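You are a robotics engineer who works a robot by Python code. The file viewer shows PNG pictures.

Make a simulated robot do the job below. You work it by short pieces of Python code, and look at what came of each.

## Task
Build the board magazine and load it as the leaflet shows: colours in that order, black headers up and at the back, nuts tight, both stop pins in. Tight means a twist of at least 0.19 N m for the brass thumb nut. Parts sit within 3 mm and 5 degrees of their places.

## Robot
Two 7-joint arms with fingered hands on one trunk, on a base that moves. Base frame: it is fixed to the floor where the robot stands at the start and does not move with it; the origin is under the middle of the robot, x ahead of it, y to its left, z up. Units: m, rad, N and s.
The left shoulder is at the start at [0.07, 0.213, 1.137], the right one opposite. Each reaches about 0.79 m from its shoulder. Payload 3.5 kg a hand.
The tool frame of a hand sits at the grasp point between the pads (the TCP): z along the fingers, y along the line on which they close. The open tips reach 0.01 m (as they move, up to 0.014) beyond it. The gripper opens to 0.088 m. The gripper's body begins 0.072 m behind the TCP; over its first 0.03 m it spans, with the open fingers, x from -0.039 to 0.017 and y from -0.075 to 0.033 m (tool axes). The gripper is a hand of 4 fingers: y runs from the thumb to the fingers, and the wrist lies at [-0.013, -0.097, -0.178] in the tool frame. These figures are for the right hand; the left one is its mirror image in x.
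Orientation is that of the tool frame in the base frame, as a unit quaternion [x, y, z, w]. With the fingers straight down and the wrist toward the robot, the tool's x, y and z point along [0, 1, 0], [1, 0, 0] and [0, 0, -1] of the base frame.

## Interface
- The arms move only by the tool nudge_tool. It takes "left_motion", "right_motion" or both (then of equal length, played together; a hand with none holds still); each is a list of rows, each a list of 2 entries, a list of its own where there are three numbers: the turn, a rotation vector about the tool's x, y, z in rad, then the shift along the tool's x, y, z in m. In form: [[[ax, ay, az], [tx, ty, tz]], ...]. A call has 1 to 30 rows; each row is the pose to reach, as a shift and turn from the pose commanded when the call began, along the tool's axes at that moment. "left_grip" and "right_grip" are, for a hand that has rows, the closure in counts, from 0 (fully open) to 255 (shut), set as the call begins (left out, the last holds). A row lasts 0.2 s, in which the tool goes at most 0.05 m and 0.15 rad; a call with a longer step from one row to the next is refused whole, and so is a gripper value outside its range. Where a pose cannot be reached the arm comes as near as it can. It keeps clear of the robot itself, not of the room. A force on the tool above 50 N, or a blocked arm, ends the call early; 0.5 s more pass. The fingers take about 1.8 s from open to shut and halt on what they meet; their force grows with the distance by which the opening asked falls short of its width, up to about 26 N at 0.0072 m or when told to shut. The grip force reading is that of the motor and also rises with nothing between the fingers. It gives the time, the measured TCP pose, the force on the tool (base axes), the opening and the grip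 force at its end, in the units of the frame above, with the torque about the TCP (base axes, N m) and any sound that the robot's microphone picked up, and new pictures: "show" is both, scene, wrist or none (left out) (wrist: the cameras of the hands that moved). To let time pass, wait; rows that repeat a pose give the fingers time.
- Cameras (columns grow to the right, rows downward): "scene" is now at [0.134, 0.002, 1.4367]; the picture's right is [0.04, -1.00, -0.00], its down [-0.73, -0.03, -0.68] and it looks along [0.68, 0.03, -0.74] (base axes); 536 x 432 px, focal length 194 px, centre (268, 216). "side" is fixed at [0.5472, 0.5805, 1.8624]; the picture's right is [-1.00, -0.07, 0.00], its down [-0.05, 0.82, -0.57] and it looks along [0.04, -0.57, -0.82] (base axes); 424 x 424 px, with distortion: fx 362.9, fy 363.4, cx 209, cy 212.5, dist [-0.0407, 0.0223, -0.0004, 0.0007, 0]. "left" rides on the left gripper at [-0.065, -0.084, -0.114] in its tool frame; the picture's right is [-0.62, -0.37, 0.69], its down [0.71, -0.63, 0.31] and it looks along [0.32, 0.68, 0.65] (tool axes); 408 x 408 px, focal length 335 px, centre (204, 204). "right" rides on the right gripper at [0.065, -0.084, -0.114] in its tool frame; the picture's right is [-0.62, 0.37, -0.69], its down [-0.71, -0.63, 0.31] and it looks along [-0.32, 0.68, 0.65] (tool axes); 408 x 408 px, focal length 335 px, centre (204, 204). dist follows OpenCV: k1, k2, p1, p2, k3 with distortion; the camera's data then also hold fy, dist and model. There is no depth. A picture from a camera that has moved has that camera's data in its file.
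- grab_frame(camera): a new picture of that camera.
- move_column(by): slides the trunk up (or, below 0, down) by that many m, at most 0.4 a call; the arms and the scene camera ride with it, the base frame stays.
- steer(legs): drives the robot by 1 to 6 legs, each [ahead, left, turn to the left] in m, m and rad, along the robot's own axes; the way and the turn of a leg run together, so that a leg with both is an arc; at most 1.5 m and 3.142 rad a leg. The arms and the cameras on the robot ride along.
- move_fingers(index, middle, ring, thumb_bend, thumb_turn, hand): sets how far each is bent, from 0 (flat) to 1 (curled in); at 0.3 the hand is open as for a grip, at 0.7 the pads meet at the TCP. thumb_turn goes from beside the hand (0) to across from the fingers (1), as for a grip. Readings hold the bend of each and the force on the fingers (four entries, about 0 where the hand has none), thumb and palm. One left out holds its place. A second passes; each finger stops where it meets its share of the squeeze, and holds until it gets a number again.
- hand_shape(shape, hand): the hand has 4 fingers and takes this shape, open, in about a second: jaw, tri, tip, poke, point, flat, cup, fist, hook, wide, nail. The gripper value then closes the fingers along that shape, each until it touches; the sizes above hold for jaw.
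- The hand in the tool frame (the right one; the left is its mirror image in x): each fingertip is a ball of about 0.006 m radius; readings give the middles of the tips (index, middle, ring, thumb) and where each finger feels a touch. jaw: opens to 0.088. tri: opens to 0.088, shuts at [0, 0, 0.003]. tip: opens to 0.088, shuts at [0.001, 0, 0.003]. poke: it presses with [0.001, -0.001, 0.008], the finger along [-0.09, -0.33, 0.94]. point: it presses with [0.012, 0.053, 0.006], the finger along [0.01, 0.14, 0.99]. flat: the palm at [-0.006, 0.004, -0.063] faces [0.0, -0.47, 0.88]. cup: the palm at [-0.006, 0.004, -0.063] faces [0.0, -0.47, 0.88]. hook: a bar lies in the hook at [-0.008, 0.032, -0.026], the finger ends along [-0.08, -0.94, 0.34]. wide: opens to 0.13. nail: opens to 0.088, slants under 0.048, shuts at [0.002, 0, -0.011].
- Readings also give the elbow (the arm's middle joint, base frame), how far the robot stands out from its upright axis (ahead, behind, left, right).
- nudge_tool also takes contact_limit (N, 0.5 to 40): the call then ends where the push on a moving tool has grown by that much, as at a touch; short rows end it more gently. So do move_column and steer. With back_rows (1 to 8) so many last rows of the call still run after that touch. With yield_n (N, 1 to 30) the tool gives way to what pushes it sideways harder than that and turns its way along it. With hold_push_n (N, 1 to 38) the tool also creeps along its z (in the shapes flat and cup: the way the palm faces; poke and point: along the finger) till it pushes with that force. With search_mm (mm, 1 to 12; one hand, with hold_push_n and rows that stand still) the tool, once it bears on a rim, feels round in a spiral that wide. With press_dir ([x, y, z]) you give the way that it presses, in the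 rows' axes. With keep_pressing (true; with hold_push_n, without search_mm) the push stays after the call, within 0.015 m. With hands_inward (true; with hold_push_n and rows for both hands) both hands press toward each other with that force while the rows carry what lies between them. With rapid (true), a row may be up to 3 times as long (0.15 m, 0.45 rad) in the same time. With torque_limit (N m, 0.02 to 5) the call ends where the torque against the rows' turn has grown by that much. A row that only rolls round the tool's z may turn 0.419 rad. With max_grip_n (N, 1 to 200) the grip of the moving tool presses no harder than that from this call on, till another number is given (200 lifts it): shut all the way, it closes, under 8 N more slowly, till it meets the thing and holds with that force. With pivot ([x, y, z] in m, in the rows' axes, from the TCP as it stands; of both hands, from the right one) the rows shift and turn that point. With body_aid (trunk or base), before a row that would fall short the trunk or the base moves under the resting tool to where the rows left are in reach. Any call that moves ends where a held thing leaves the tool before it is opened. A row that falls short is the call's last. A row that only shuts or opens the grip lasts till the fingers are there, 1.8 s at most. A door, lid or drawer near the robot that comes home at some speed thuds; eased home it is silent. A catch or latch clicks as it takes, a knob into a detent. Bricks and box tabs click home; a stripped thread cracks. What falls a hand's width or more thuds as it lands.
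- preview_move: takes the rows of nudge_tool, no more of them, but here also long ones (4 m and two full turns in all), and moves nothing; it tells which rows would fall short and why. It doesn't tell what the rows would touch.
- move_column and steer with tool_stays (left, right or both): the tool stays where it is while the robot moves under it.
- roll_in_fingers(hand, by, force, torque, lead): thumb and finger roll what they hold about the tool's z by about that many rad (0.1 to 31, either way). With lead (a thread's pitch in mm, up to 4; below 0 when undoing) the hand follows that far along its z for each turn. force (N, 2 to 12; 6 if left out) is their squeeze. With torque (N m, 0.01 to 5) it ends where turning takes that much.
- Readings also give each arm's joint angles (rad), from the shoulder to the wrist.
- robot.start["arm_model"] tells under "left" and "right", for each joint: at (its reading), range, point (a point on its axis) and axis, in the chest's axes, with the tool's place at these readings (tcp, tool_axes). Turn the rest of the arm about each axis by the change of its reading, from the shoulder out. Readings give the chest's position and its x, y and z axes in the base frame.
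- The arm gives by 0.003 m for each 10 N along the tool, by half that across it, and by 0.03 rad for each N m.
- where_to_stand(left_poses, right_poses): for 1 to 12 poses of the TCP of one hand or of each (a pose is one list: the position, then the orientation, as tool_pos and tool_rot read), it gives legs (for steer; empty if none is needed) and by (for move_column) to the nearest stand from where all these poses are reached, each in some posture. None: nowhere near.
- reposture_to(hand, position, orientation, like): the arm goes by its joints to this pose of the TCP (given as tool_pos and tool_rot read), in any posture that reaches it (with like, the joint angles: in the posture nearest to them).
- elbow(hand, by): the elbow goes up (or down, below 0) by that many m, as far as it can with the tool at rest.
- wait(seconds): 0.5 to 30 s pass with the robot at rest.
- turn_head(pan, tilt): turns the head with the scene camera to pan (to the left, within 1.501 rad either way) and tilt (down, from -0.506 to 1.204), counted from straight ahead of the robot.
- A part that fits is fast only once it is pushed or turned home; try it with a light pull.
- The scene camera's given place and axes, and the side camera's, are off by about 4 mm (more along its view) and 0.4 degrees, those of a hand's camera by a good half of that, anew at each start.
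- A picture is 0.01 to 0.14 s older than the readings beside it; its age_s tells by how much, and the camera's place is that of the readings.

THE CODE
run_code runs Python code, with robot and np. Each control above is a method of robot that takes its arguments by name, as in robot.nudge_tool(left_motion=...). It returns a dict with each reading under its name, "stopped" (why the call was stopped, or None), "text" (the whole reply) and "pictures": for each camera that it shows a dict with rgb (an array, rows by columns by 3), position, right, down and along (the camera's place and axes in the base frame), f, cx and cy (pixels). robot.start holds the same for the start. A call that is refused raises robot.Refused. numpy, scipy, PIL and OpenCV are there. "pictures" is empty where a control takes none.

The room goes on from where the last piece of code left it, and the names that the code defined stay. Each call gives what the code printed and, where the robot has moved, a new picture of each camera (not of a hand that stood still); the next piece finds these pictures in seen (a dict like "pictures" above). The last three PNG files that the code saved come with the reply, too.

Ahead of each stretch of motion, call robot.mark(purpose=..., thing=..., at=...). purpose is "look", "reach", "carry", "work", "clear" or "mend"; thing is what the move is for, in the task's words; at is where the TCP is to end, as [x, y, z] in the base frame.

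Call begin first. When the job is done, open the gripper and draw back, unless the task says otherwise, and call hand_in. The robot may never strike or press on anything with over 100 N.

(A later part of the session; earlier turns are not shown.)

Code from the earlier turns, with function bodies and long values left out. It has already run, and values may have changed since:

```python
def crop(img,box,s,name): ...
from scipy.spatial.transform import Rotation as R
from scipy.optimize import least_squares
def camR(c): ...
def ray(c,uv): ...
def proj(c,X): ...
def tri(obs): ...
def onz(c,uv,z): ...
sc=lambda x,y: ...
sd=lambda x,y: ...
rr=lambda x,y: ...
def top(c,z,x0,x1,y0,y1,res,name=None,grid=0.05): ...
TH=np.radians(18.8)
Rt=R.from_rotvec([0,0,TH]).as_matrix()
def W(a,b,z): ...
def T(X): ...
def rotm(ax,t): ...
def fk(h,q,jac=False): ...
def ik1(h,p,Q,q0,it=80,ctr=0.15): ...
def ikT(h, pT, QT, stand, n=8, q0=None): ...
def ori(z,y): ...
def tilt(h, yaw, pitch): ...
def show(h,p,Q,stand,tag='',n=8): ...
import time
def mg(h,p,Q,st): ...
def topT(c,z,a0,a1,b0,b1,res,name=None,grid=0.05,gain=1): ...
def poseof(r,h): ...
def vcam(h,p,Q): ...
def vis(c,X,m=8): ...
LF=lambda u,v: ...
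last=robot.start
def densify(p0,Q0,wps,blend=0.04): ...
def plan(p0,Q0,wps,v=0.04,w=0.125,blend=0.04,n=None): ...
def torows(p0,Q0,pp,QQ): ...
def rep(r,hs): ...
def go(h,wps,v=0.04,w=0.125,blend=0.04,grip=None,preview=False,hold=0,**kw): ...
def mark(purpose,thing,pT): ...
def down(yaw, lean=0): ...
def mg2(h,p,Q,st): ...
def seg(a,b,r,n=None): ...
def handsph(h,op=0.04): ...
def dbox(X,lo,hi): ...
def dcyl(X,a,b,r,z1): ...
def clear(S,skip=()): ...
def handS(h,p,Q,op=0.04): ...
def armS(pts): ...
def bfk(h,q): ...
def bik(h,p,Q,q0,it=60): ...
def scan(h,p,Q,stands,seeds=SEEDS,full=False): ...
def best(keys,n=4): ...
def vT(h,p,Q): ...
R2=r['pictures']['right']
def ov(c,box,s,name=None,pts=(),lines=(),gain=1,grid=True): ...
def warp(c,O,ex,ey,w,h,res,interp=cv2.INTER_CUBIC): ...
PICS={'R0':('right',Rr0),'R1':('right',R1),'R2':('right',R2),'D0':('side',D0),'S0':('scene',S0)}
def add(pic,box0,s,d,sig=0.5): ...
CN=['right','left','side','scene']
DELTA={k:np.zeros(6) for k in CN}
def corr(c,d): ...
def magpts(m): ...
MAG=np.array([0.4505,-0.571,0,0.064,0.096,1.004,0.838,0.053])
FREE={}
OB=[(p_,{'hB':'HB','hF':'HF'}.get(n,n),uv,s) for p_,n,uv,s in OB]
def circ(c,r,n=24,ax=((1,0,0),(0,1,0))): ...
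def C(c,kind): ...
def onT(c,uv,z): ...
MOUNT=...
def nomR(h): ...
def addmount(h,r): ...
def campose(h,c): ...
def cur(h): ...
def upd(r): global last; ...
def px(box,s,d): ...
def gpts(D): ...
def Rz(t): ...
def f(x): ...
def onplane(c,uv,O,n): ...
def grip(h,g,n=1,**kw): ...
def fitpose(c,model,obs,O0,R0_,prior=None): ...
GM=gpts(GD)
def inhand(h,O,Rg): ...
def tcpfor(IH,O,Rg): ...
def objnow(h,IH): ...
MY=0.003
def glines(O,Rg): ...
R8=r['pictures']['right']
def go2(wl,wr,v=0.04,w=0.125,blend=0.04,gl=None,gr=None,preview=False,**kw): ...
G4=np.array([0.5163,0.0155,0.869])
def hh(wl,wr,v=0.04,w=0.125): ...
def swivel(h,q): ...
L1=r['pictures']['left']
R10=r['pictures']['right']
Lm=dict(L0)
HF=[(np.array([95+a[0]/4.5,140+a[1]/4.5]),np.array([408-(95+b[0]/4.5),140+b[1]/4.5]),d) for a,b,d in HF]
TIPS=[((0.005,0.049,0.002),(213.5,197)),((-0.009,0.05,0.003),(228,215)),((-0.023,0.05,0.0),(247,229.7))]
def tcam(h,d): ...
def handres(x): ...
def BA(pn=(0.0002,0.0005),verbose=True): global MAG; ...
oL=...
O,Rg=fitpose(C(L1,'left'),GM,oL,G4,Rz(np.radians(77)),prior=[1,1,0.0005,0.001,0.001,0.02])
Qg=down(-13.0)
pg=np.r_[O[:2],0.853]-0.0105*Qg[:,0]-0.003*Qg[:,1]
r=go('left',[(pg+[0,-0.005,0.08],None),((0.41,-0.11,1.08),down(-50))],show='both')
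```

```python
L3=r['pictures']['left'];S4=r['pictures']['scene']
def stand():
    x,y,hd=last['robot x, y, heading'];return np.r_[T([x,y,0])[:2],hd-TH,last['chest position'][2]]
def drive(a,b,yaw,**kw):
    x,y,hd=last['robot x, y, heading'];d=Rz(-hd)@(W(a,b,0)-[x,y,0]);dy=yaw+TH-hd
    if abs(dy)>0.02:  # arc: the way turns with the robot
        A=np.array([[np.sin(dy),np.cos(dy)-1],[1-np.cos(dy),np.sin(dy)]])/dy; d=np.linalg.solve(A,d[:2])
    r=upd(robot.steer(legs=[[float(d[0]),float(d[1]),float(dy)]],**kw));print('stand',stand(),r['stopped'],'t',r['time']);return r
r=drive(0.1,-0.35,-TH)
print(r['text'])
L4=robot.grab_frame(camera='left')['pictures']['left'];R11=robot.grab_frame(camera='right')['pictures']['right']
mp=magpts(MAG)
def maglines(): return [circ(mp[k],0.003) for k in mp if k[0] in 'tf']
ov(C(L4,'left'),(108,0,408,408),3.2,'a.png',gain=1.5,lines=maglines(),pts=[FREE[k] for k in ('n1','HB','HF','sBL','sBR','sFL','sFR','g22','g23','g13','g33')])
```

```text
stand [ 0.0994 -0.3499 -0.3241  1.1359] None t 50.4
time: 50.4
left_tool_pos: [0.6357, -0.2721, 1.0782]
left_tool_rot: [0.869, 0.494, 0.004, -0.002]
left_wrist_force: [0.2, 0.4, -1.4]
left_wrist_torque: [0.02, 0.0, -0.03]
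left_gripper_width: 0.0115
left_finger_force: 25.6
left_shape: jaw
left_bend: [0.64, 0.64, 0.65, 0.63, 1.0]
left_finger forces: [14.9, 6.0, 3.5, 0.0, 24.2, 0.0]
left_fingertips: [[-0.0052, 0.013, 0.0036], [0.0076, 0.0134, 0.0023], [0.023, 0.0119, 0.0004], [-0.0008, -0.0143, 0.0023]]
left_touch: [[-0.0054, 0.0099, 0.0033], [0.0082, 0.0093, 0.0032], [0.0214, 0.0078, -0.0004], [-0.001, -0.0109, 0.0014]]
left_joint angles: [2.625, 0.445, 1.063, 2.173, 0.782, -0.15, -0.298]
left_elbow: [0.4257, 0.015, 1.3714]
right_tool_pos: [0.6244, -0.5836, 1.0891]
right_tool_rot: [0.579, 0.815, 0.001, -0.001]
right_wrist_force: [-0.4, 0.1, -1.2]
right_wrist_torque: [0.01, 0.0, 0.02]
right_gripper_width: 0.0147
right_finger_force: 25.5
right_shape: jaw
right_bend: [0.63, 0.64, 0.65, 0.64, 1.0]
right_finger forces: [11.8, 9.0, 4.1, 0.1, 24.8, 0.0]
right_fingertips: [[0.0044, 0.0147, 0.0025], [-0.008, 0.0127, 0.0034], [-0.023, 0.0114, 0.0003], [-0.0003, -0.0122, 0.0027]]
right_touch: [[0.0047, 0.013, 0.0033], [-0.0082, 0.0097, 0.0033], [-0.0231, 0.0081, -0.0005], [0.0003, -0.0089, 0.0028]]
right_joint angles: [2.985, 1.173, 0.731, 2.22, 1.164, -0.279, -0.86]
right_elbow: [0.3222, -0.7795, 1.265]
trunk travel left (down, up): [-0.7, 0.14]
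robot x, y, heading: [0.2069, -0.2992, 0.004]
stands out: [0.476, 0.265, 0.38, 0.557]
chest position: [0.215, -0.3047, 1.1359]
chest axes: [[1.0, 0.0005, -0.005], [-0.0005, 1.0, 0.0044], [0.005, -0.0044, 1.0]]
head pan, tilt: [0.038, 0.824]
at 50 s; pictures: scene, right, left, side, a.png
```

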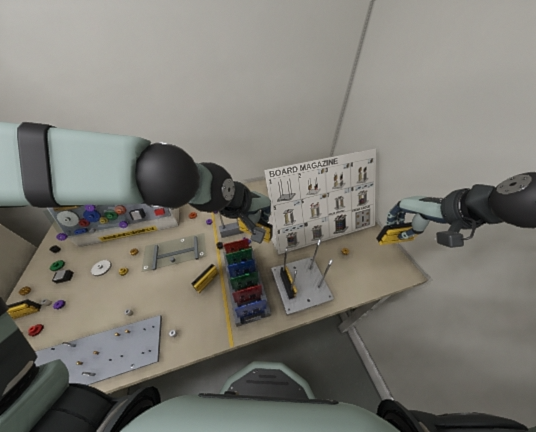

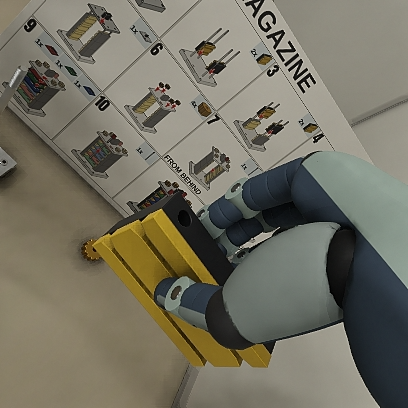

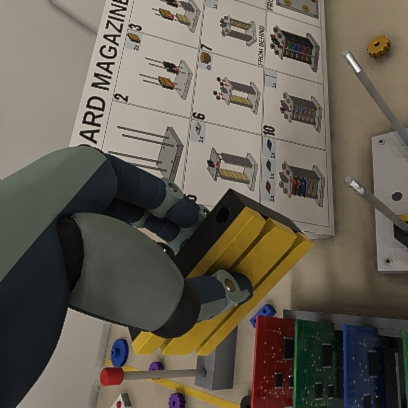

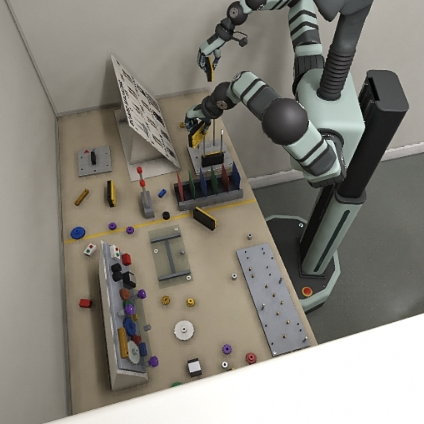

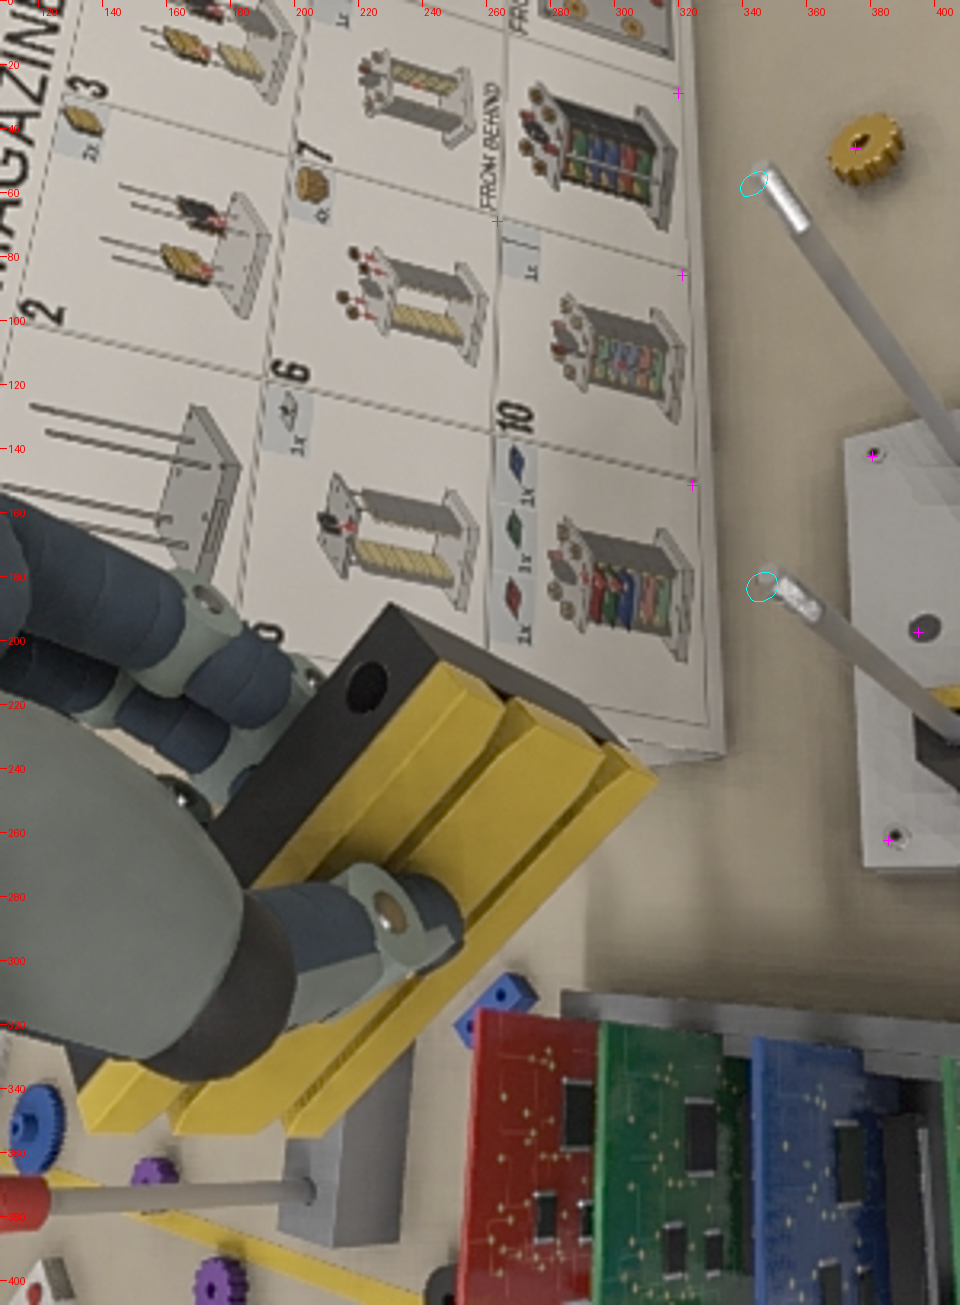

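```python
ov(L4,(250,10,408,280),5.5,'a.png',gain=1.3)
ov(R11,(0,60,220,280),6,'b.png',gain=1.3)
```

```text
at 50 s; pictures: a.png, b.png
```

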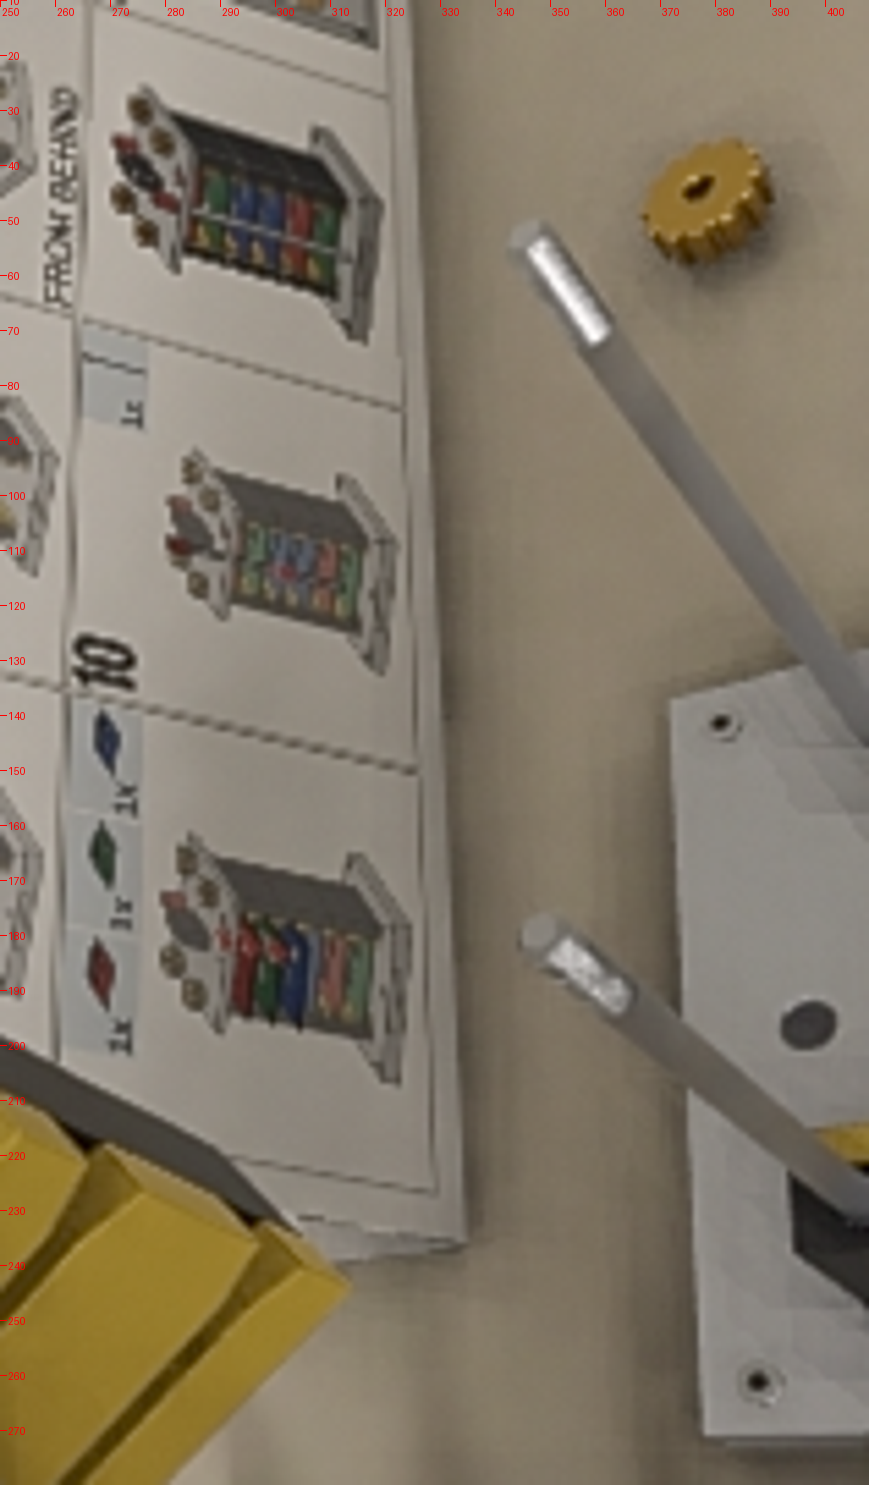

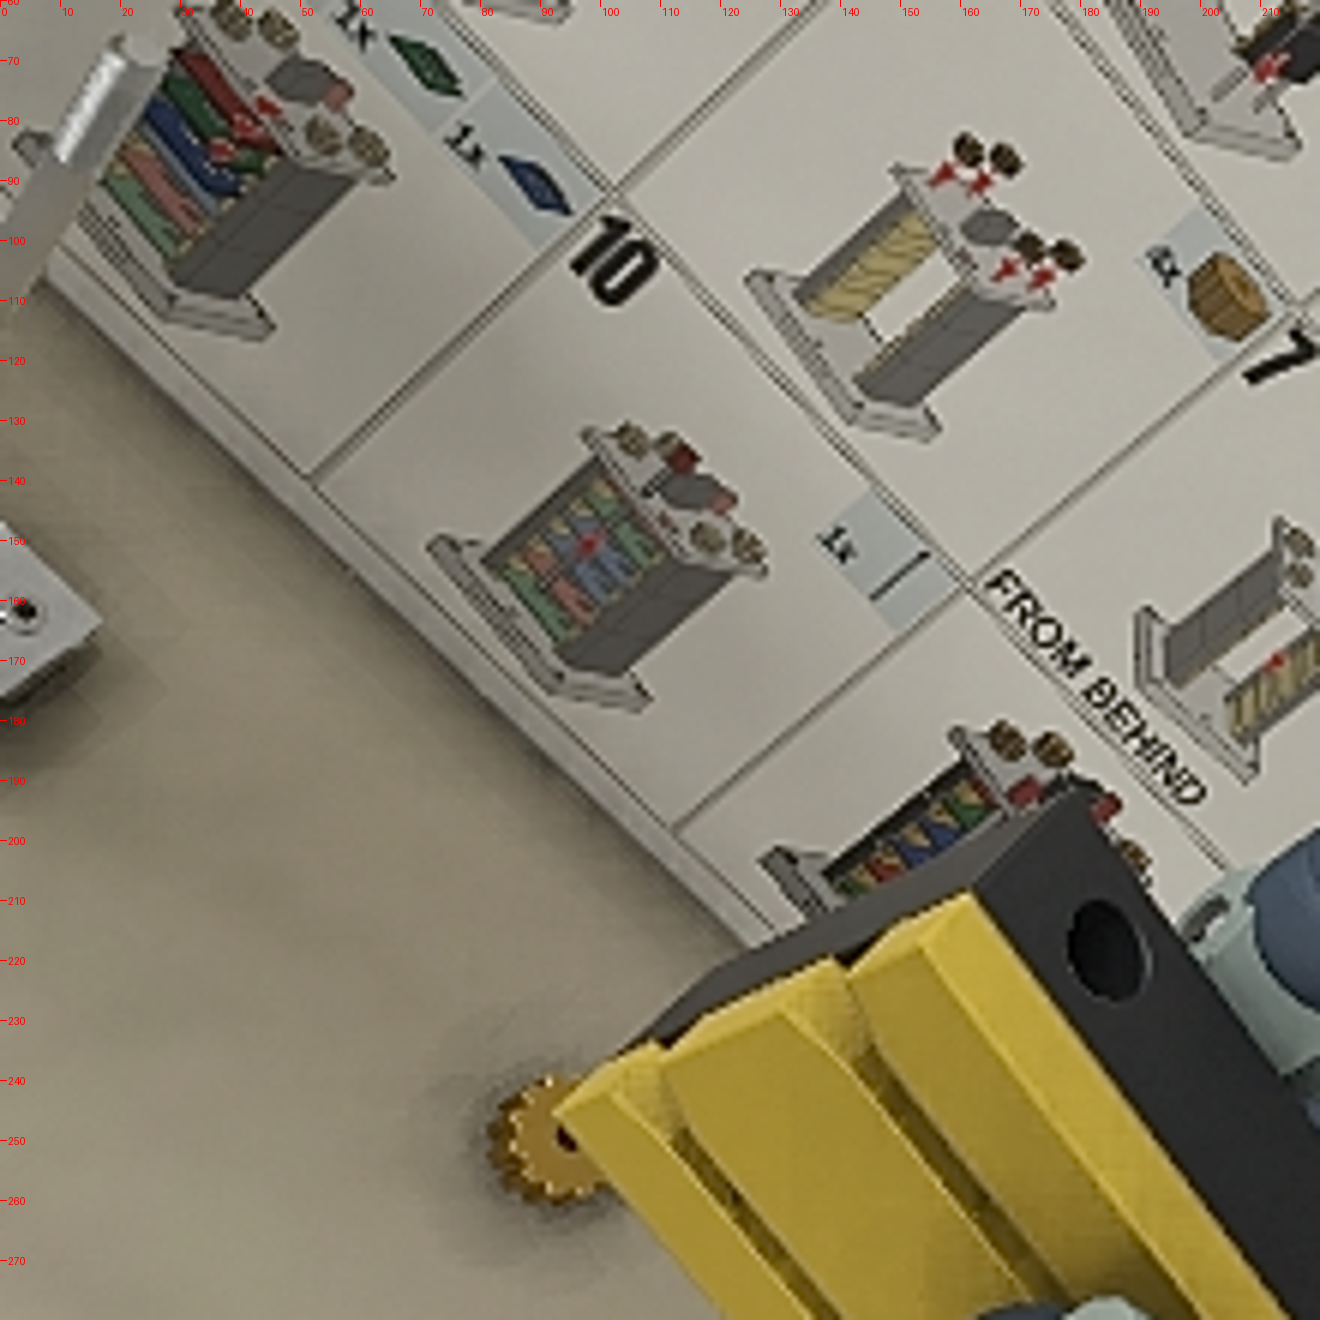

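```python
ODO=np.zeros(3);PIV=W(0.45,-0.57,0)
def fix(c,o=None):
    o=ODO if o is None else o;Rm=Rz(o[2]);c2=dict(c)
    c2['position']=Rm@(np.array(c['position'])-PIV)+PIV+W(o[0],o[1],0)
    for k in ('right','down','along'): c2[k]=Rm@np.array(c[k])
    return c2
def C(c,kind,o=None): return corr(c if kind=='side' else fix(c,o),DELTA[kind])
Z3=np.zeros(3)
def campose(h,c):
    c=fix(c);Q=camR(c)@MOUNT[h][1].T; return T(np.array(c['position'])-Q@MOUNT[h][0]),Rt.T@Q
def LM_(k): return magpts(MAG).get(k,FREE.get(k))
def reloc(items,prior=(0.01,0.01,0.01)):
    global ODO
    def f(o): return np.r_[np.concatenate([(proj(C(c,kind,o),W(*LM_(k)))-uv) for c,kind,d in items for k,uv in d.items()]),(o-ODO)/np.array(prior)*0.5]
    s=least_squares(f,ODO,x_scale=0.001,loss='soft_l1');ODO=s.x
    print('ODO',np.round(ODO*1000,1),[(k,np.round(proj(C(c,kind),W(*LM_(k)))-uv,1).tolist()) for c,kind,d in items for k,uv in d.items()])
oL4=px((250,10),5.5,dict(n1=(698,186),tBR=(526,237),tBL=(542,932),sBR=(720,722),HB=(808,1025),sBL=(758,1381),g33=(388,97),g23=(403,409),g13=(417,771),g22=(78,319)))
oR11=px((0,60),6,dict(sBR=(25,611),g13=(312,483),g23=(674,833),g22=(972,583),tBR=(147,50)))
reloc([(L4,'left',oL4),(R11,'right',oR11)])
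oL=px((108,0),3.2,dict(hm=(367,686),otm=(391,602),jtm=(443,661),ytm=(437,722),ybm=(658,779),ybp=(322,1136),ytp=(88,1131)))
p,Q=cur('left')
oL.pop('ytm')
O,Rg=fitpose(C(L4,'left'),GM,oL,p+Q@[0.01,0.003,-0.017],Rz(np.radians(45)));IHL=inhand('left',O,Rg);print(O,np.degrees(R.from_matrix(Rg).as_euler('xyz')),IHL[0])
RL=np.array([0.4525,-0.5261]);RR=np.array([0.4527,-0.6221]);ZTIP=1.0026;ZB=0.8368
tp=tcpfor(IHL,np.r_[RR,ZTIP+0.048+0.012],Rz(MY));print(tp)
go('left',[(tp[0]+[0.01,0.04,0.015],tp[1]),tp,(tp[0]-[0,0,0.17],None)],preview=True)
pr,Qr=cur('right');a=handS('left',*tp);b=handS('right',pr,Qr);print((np.linalg.norm(a[:,None,:3]-b[None,:,:3],axis=-1)-a[:,None,3]-b[None,:,3]).min(),pr)
```

```text
ODO [ 1.6  1.5 -1.1] [('n1', [-0.3, 1.0]), ('tBR', [0.2, 1.6]), ('tBL', [0.4, 1.2]), ('sBR', [1.1, -0.1]), ('HB', [-0.3, -0.2]), ('sBL', [-0.3, 0.1]), ('g33', [0.2, 0.3]), ('g23', [-0.9, 0.3]), ('g13', [-0.4, 0.2]), ('g22', [0.3, -0.1]), ('sBR', [1.4, 4.6]), ('g13', [0.2, 0.3]), ('g23', [0.5, -0.4]), ('g22', [0.0, 1.8]), ('tBR', [-0.5, 3.1])]
   res [ 0.2  0.3 -0.3 -0.9 -0.2 -0.  -0.   0.7 -0.3 -0.2  0.5  0.2] sd [0.3 0.1 0.3 4.  3.9 3.6]
[ 0.5225 -0.4568  1.0965] [ 0.1985 -0.5837 44.0477] [ 0.0099  0.0017 -0.0165]
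(array([ 0.4429, -0.6198,  1.0461]), array([[ 0.998 , -0.0634, -0.0021],
       [-0.0634, -0.998 , -0.004 ],
       [-0.0018,  0.0041, -1.    ]]))
13 rows; every row is in reach
left fingertips at the last pose, as now bent (base frame): [[0.616, -0.457, 0.873], [0.629, -0.454, 0.873], [0.643, -0.449, 0.876], [0.613, -0.43, 0.873]]
0.0712560560143323 [ 0.4048 -0.7519  1.0888]
at 50 s; pictures: scene, side
```

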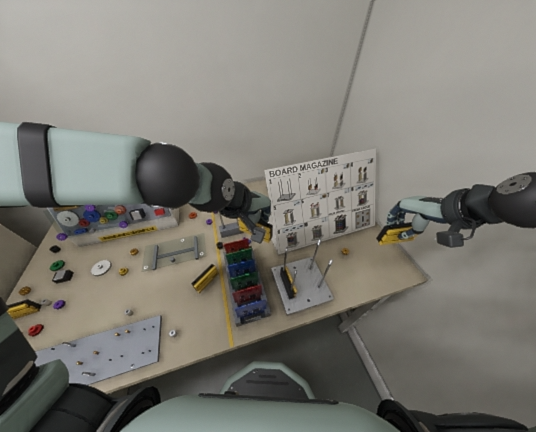

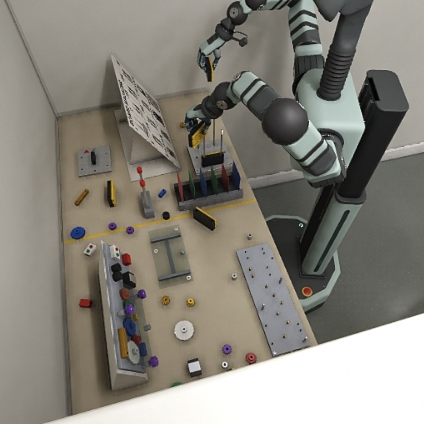

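```python
r=go('left',[(tp[0]+[0.01,0.04,0.015],tp[1]),tp],show='wrist')
L5=r['pictures']['left'];O,Rg=objnow('left',IHL)
ov(C(L5,'left'),(118,130,408,408),4.6,'a.png',gain=1.6,lines=maglines(),pts=[FREE[k] for k in ('HB','HF','sBL','sBR','sFL','sFR')])
```

```text
left t52.7 T [ 0.4412 -0.6173  1.0461] F [ 0.5  0.6 -1.3] M [-0.02  0.01  0.01] w 0.0115 gf 26.2 ff [14.8, 5.8, 3.4, 0.0, 24.2, 0.0] q [ 2.33  0.07  1.15  1.75  0.44 -0.33 -0.87] stopped: None
    left_touch: [[-0.0043, 0.0102, 0.0031], [0.0079, 0.0096, 0.0034], [0.0218, 0.0078, 0.0], [-0.0012, -0.0101, 0.0018]] | right_touch: [[0.0072, 0.0123, 0.0024], [-0.0095, 0.0107, 0.0015], [-0.0232, 0.0076, 0.0], [-0.0002, -0.0083, 0.0015]] | left joints allow a turn about the tool's z of: [1.571, -1.047]
    err mm [-0.8  2.1 -0.1] deg [-0.28 -0.22 -0.  ]
at 53 s; pictures: scene, left, side, a.png
```

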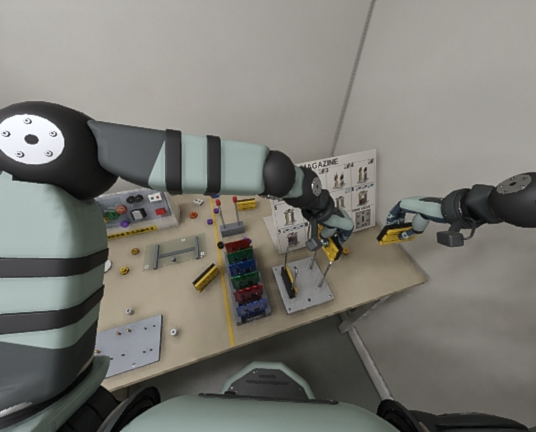

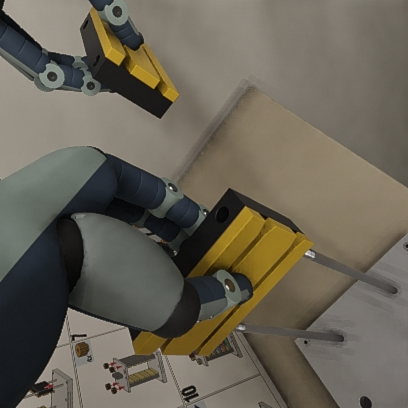

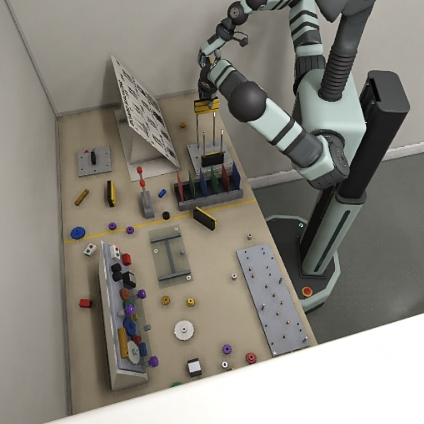

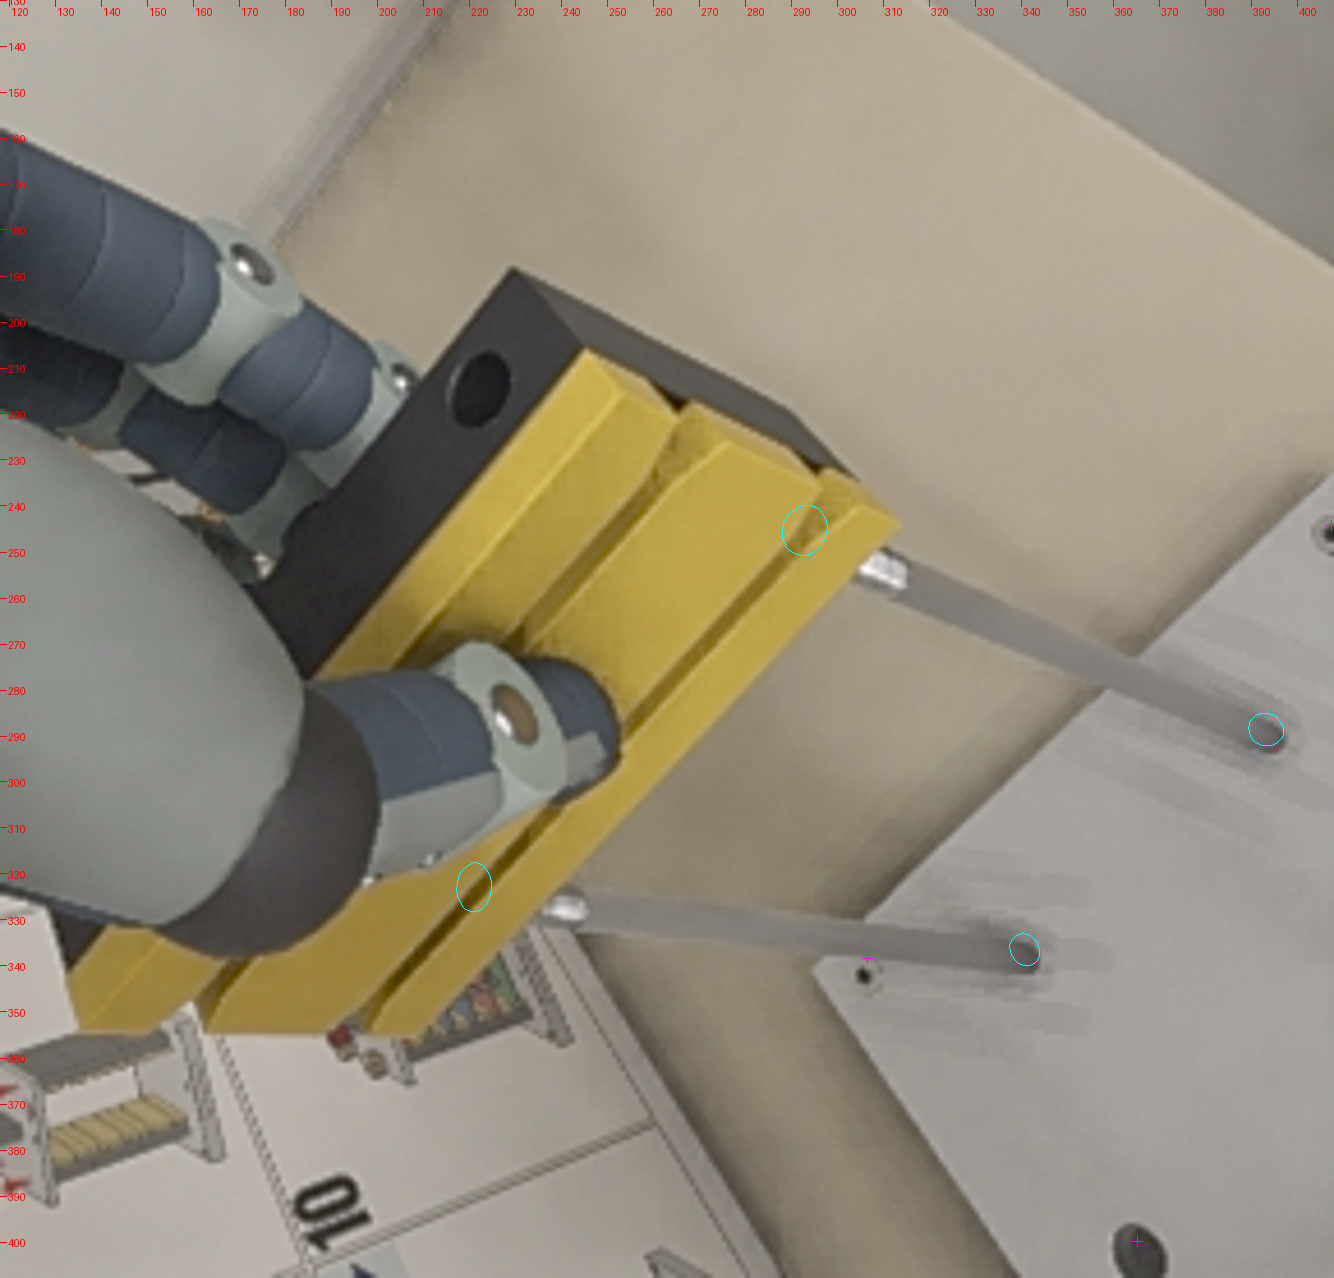

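```python
ODOS={0:np.zeros(3),1:ODO.copy()};SI={k:0 for k in PICS};CURS=1
def pic(name,kind,c): PICS[name]=(kind,c);SI[name]=CURS
def addo(name,d,sig=0.4):
    for k,uv in d.items(): OB.append((name,k,np.array(uv),sig))
def resid(cam,pts,k,uv):
    if k[0]=='a' and k[1:3] in('BL','BR','FL','FR'):
        A,B=proj(cam,np.array([pts['t'+k[1:3]],pts['f'+k[1:3]]])@Rt.T);d=(B-A)/np.linalg.norm(B-A);n=np.array([-d[1],d[0]]);return np.array([(A-uv)@n,0])
    return proj(cam,W(*pts[k]))-uv
def BA(pn=(0.0002,0.0005),verbose=True,only=None):
    global MAG,ODO
    names=sorted({o[1] for o in OB if not(o[1][0]=='a' and o[1][1:3] in('BL','BR','FL','FR'))}-set(magpts(MAG)));pk=[k for k in PICS];sk=[s for s in ODOS if s]
    for n in names:
        if n not in FREE: FREE[n]=T(tri([(C(PICS[o[0]][1],PICS[o[0]][0],ODOS[SI[o[0]]]),o[2]) for o in OB if o[1]==n])[0])
    x0=np.r_[np.concatenate([DELTA[k] for k in CN]),MAG,np.concatenate([FREE[n] for n in names]),np.zeros(6*len(pk)),np.concatenate([ODOS[s] for s in sk])]
    i0=32+3*len(names);i1=i0+6*len(pk)
    def un(x):
        pts=magpts(x[24:32]);pts.update({n:x[32+3*i:35+3*i] for i,n in enumerate(names)});e=x[i0:i1].reshape(-1,6);od={s:x[i1+3*i:i1+3*i+3] for i,s in enumerate(sk)};od[0]=Z3
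        cams={k:corr(PICS[k][1] if PICS[k][0]=='side' else fix(PICS[k][1],od[SI[k]]),x[:24].reshape(4,6)[CN.index(PICS[k][0])]+e[i]) for i,k in enumerate(pk)};return pts,cams,e,od
    sg=np.array([[.002]*3+[.003]*3,[.002]*3+[.003]*3,[.003,.003,.006]+[.005]*3,[.003,.003,.006]+[.005]*3])
    G={k:[o for o in OB if o[0]==k and (o[1] in names or o[1] in magpts(MAG))] for k in pk};GA={k:[o for o in OB if o[0]==k and not(o[1] in names or o[1] in magpts(MAG))] for k in pk}
    def f(x):
        pts,cams,e,od=un(x);res=[]
        for k in pk:
            oo=G[k]
            if oo: res.append(((proj(cams[k],np.array([pts[o[1]] for o in oo])@Rt.T)-np.array([o[2] for o in oo]))/np.array([o[3] for o in oo])[:,None]).ravel())
            for o in GA[k]: res.append(resid(cams[k],pts,o[1],o[2])[:1]/o[3])
        return np.r_[np.concatenate(res),x[:24]/sg.ravel(),(e/np.r_[[pn[0]]*3,[pn[1]]*3]).ravel(),(x[31]-0.0555)/0.01,handres(x),x[i1:]/0.02]
    s=least_squares(f,x0,x_scale=0.001,loss='soft_l1',f_scale=2,max_nfev=12);x=s.x
    sd_=np.sqrt(np.diag(np.linalg.pinv(s.jac.T@s.jac)))
    for i,k in enumerate(CN): DELTA[k]=x[6*i:6*i+6]
    MAG=x[24:32];pts,cams,e,od=un(x);ODOS.update(od);ODO=ODOS[CURS].copy()
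    for n in names: FREE[n]=pts[n]
    if verbose:
        print('cost',s.cost,'n',len(s.fun)-len(x),'ODO',np.round(ODO*1000,1))
        for i,k in enumerate(CN[:2]): print(k,np.round(DELTA[k]*1000,1),'+-',np.round(sd_[6*i:6*i+6]*1000,1))
        print('MAG',MAG,'+-',np.round(sd_[24:32]*1000,1))
        for i,k in enumerate(pk):
            bad=[(o[1],np.round(resid(cams[k],pts,o[1],o[2]),1).tolist()) for o in G[k]+GA[k] if np.abs(resid(cams[k],pts,o[1],o[2])).max()>2*o[3]]
            if bad or np.abs(e[i]).max()>0.0004: print(k,np.round(e[i]*1000,1),bad)
    return cams
pic('L4','left',L4);pic('R11','right',R11);pic('L5','left',L5)
addo('L4',oL4,0.5);addo('R11',oR11,0.5)
addo('L5',px((118,130),4.6,dict(aFR=(905,580),fFR=(1267,735),aBR=(590,911),fBR=(1023,955),sBR=(864,975),HB=(1139,1253),g13=(655,1121))),0.45)
t=time.time();cams=BA();print(time.time()-t);mp=magpts(MAG)
oL=px((118,130),4.6,dict(hm=(481,389),otm=(514,267),jtm=(586,347),ytm=(616,392),obm=(793,409),ybm=(901,523),ybp=(418,1039),ytp=(81,1032)))
O,Rg=fitpose(cams['L5'],GM,oL,O,Rg);IHL=inhand('left',O,Rg);print(O,np.degrees(R.from_matrix(Rg).as_euler('xyz')),IHL[0],mp['tFR'],mp['tBR'])
```

```text
cost 45.763119865373056 n 190 ODO [ 0.9  1.2 -1.2]
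right [ 0.5 -2.1  1.7 -1.1  0.6 -2. ] +- [0.4 0.4 0.5 1.  1.  1.1]
left [ 0.1  0.6 -1.6 -0.7  3.3  2. ] +- [0.5 0.4 0.5 1.3 1.2 1.1]
MAG [ 0.4526 -0.5743  0.0032  0.0639  0.0956  1.0037  0.8388  0.0555] +- [ 0.3  0.3  2.2  0.2  0.3  0.6  0.9 10. ]
R2 [-0.   0.1 -0.2 -0.3 -0.1  0.1] [('tFR', [2.1, -0.7])]
L1 [ 0.2 -0.   0.   0.1  0.5  0.1] []
6.853262662887573
   res [-0.4 -0.1 -0.6 -1.  -0.2  0.7  0.9 -0.1 -0.7 -0.   0.4  0.7  0.3  0.2  0.2 -0.4] sd [0.1 0.2 0.3 3.5 2.4 2.8]
[ 0.4516 -0.6213  1.062 ] [0.5948 0.1542 0.266 ] [ 0.0105  0.0027 -0.016 ] [ 0.4208 -0.6222  1.0037] [ 0.4847 -0.622   1.0037]
at 53 s; pictures: none, as the robot has not moved
```

```python
RL=(mp['tFL']+mp['tBL'])[:2]/2;RR=(mp['tFR']+mp['tBR'])[:2]/2;ZTIP=MAG[5];ZB=0.8372
def gl2(O,Rg):
    g={k:O+Rg@v for k,v in GM.items()}
    return [[g[k] for k in s.split()] for s in ('otp otm jtm jtp otp','jtm ytm ytp jtp','ytm ybm ybp ytp')]+[O+circ((u,0,0),0.0036)@Rg.T for u in (-0.032,0.032)]
r=go('left',[tcpfor(IHL,np.r_[RR,ZTIP+0.048+0.004],Rz(MY)),tcpfor(IHL,np.r_[RR,ZTIP+0.048-0.015],Rz(MY))],v=0.005,w=0.02,blend=0.001,contact_limit=4,show='wrist')
O,Rg=objnow('left',IHL); print(O,np.degrees(R.from_matrix(Rg).as_euler('xyz')))
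ov(C(r['pictures']['left'],'left'),(118,130,408,408),4,'a.png',gain=1.6,lines=gl2(O,Rg)+maglines())
```

```text
left t54.4 T [ 0.4435 -0.6199  1.0196] F [-0.4  0.4 -1. ] M [-0.02  0.02  0.  ] w 0.0115 gf 25.9 ff [14.9, 5.9, 3.5, 0.1, 24.2, 0.0] q [ 2.29  0.06  1.12  1.77  0.41 -0.25 -0.89] stopped: None
    left_touch: [[-0.0043, 0.0104, 0.0036], [0.0085, 0.0088, 0.0029], [0.0221, 0.0083, -0.0004], [-0.0003, -0.0096, 0.0021]] | right_touch: [[0.0074, 0.012, 0.0031], [-0.0095, 0.0101, 0.002], [-0.0228, 0.008, -0.0003], [0.0, -0.0092, 0.0022]] | left joints allow a turn about the tool's z of: [1.571, -1.047]
    err mm [ 0.8 -1.   0. ] deg [ 0.   -0.11  0.02]
[ 0.4535 -0.6231  1.0368] [ 0.0015 -0.1093  0.194 ]
at 54 s; pictures: scene, left, side, a.png
```

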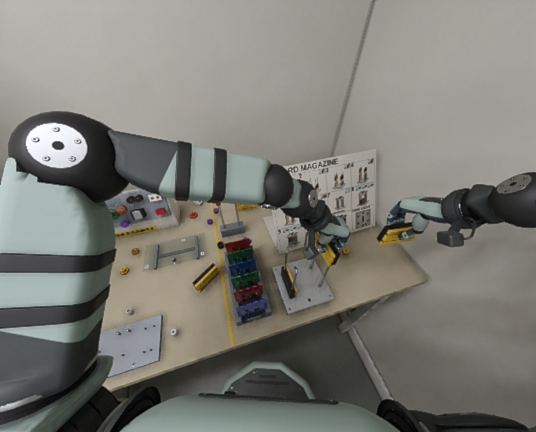

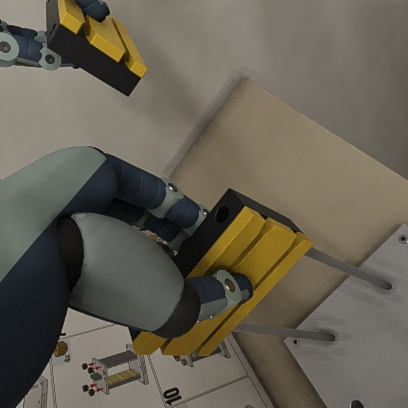

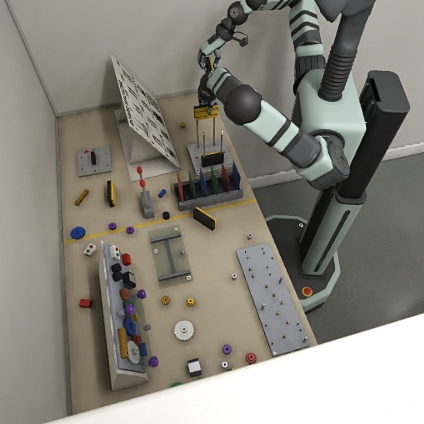

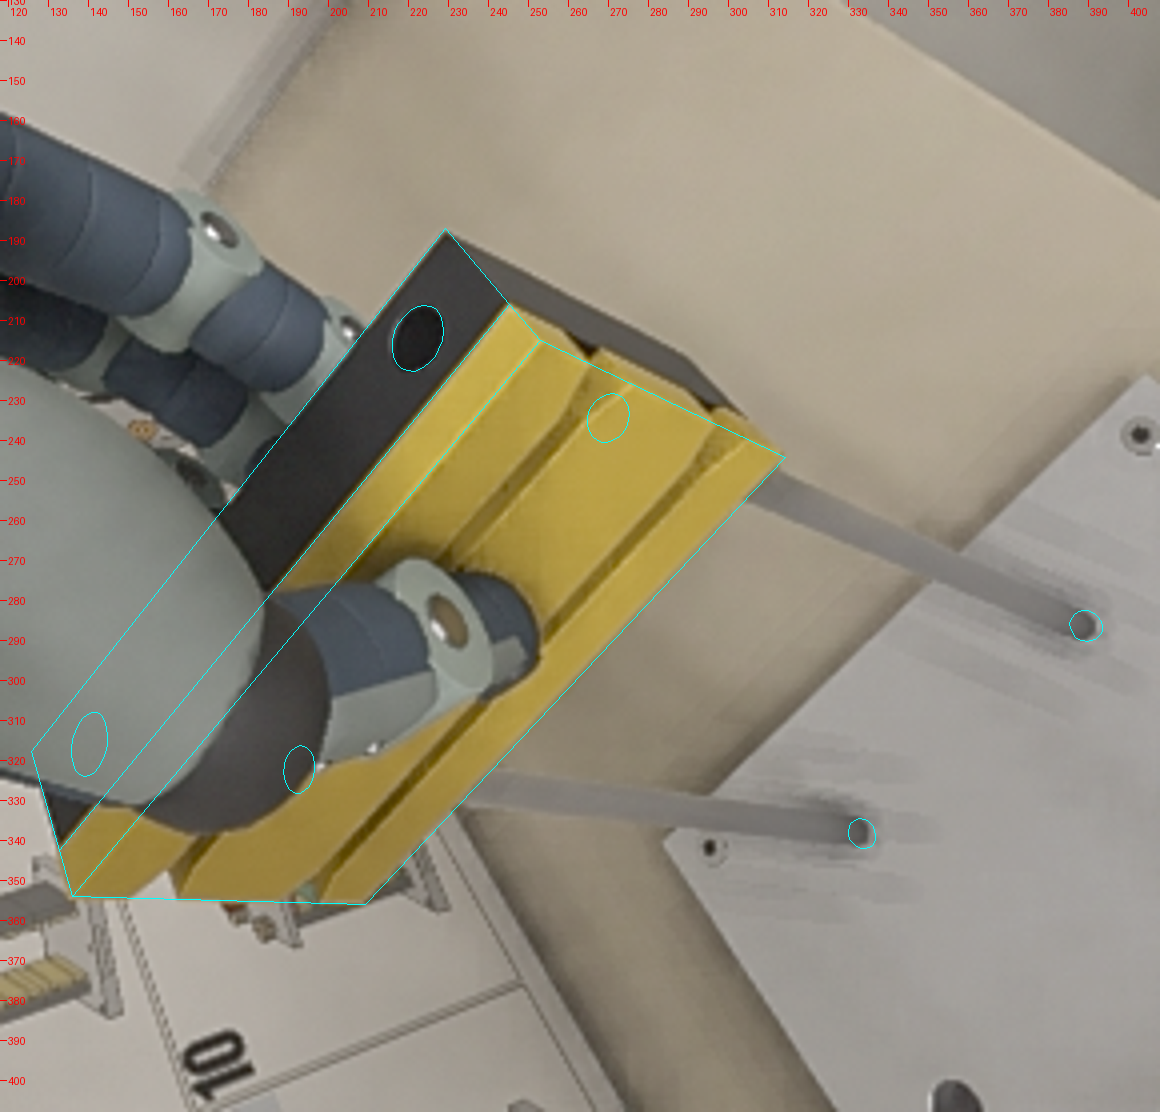

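```python
r=go('left',[tcpfor(IHL,np.r_[RR,ZB+0.048+0.020],Rz(MY))],v=0.01,w=0.02,contact_limit=4,show='both')
O,Rg=objnow('left',IHL); print(O,np.degrees(R.from_matrix(Rg).as_euler('xyz')))
S5=r['pictures']['scene'];D5=robot.grab_frame(camera='side')['pictures']['side']
tipsT=[mp[k] for k in ('tBL','tFL','tBR','tFR')]
ov(C(S5,'scene'),(240,200,360,320),9,'a.png',gain=1.6,pts=tipsT);ov(C(D5,'side'),(170,80,260,180),10,'b.png',gain=1.6,pts=tipsT)
```

```text
left t57.3 T [ 0.444  -0.6194  0.9702] F [ 0.4 -4.3 -1.6] M [ 0.03 -0.02 -0.01] w 0.0115 gf 26.2 ff [16.6, 6.7, 3.6, 0.0, 23.3, 0.1] q [ 2.2   0.03  1.05  1.8   0.36 -0.13 -0.92] stopped: stopped in row 7 (left hand): the force on the tool changed by as much as was asked; the commanded pose now lies on the row's line, as far along as the tool got
    left_touch: [[-0.0064, 0.0102, 0.0049], [0.0077, 0.0089, 0.0027], [0.0224, 0.0074, 0.0003], [-0.0013, -0.0099, 0.0021]] | right_touch: [[0.0056, 0.0126, 0.0026], [-0.0099, 0.0101, 0.0021], [-0.0217, 0.008, 0.0], [0.0001, -0.0088, 0.0024]] | left joints allow a turn about the tool's z of: [1.571, -0.873] | stopped in row 7 (left hand): the force on the tool changed by as much as was asked; the commanded pose now lies on the row's line, as far along as the tool got
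    err mm [ 0.8 -0.7 81.9] deg [-0.   -0.21  0.12]
[ 0.4535 -0.6228  0.9871] [-0.0024 -0.2054  0.2966]
at 57 s; pictures: scene, left, side, a.png, b.png
```

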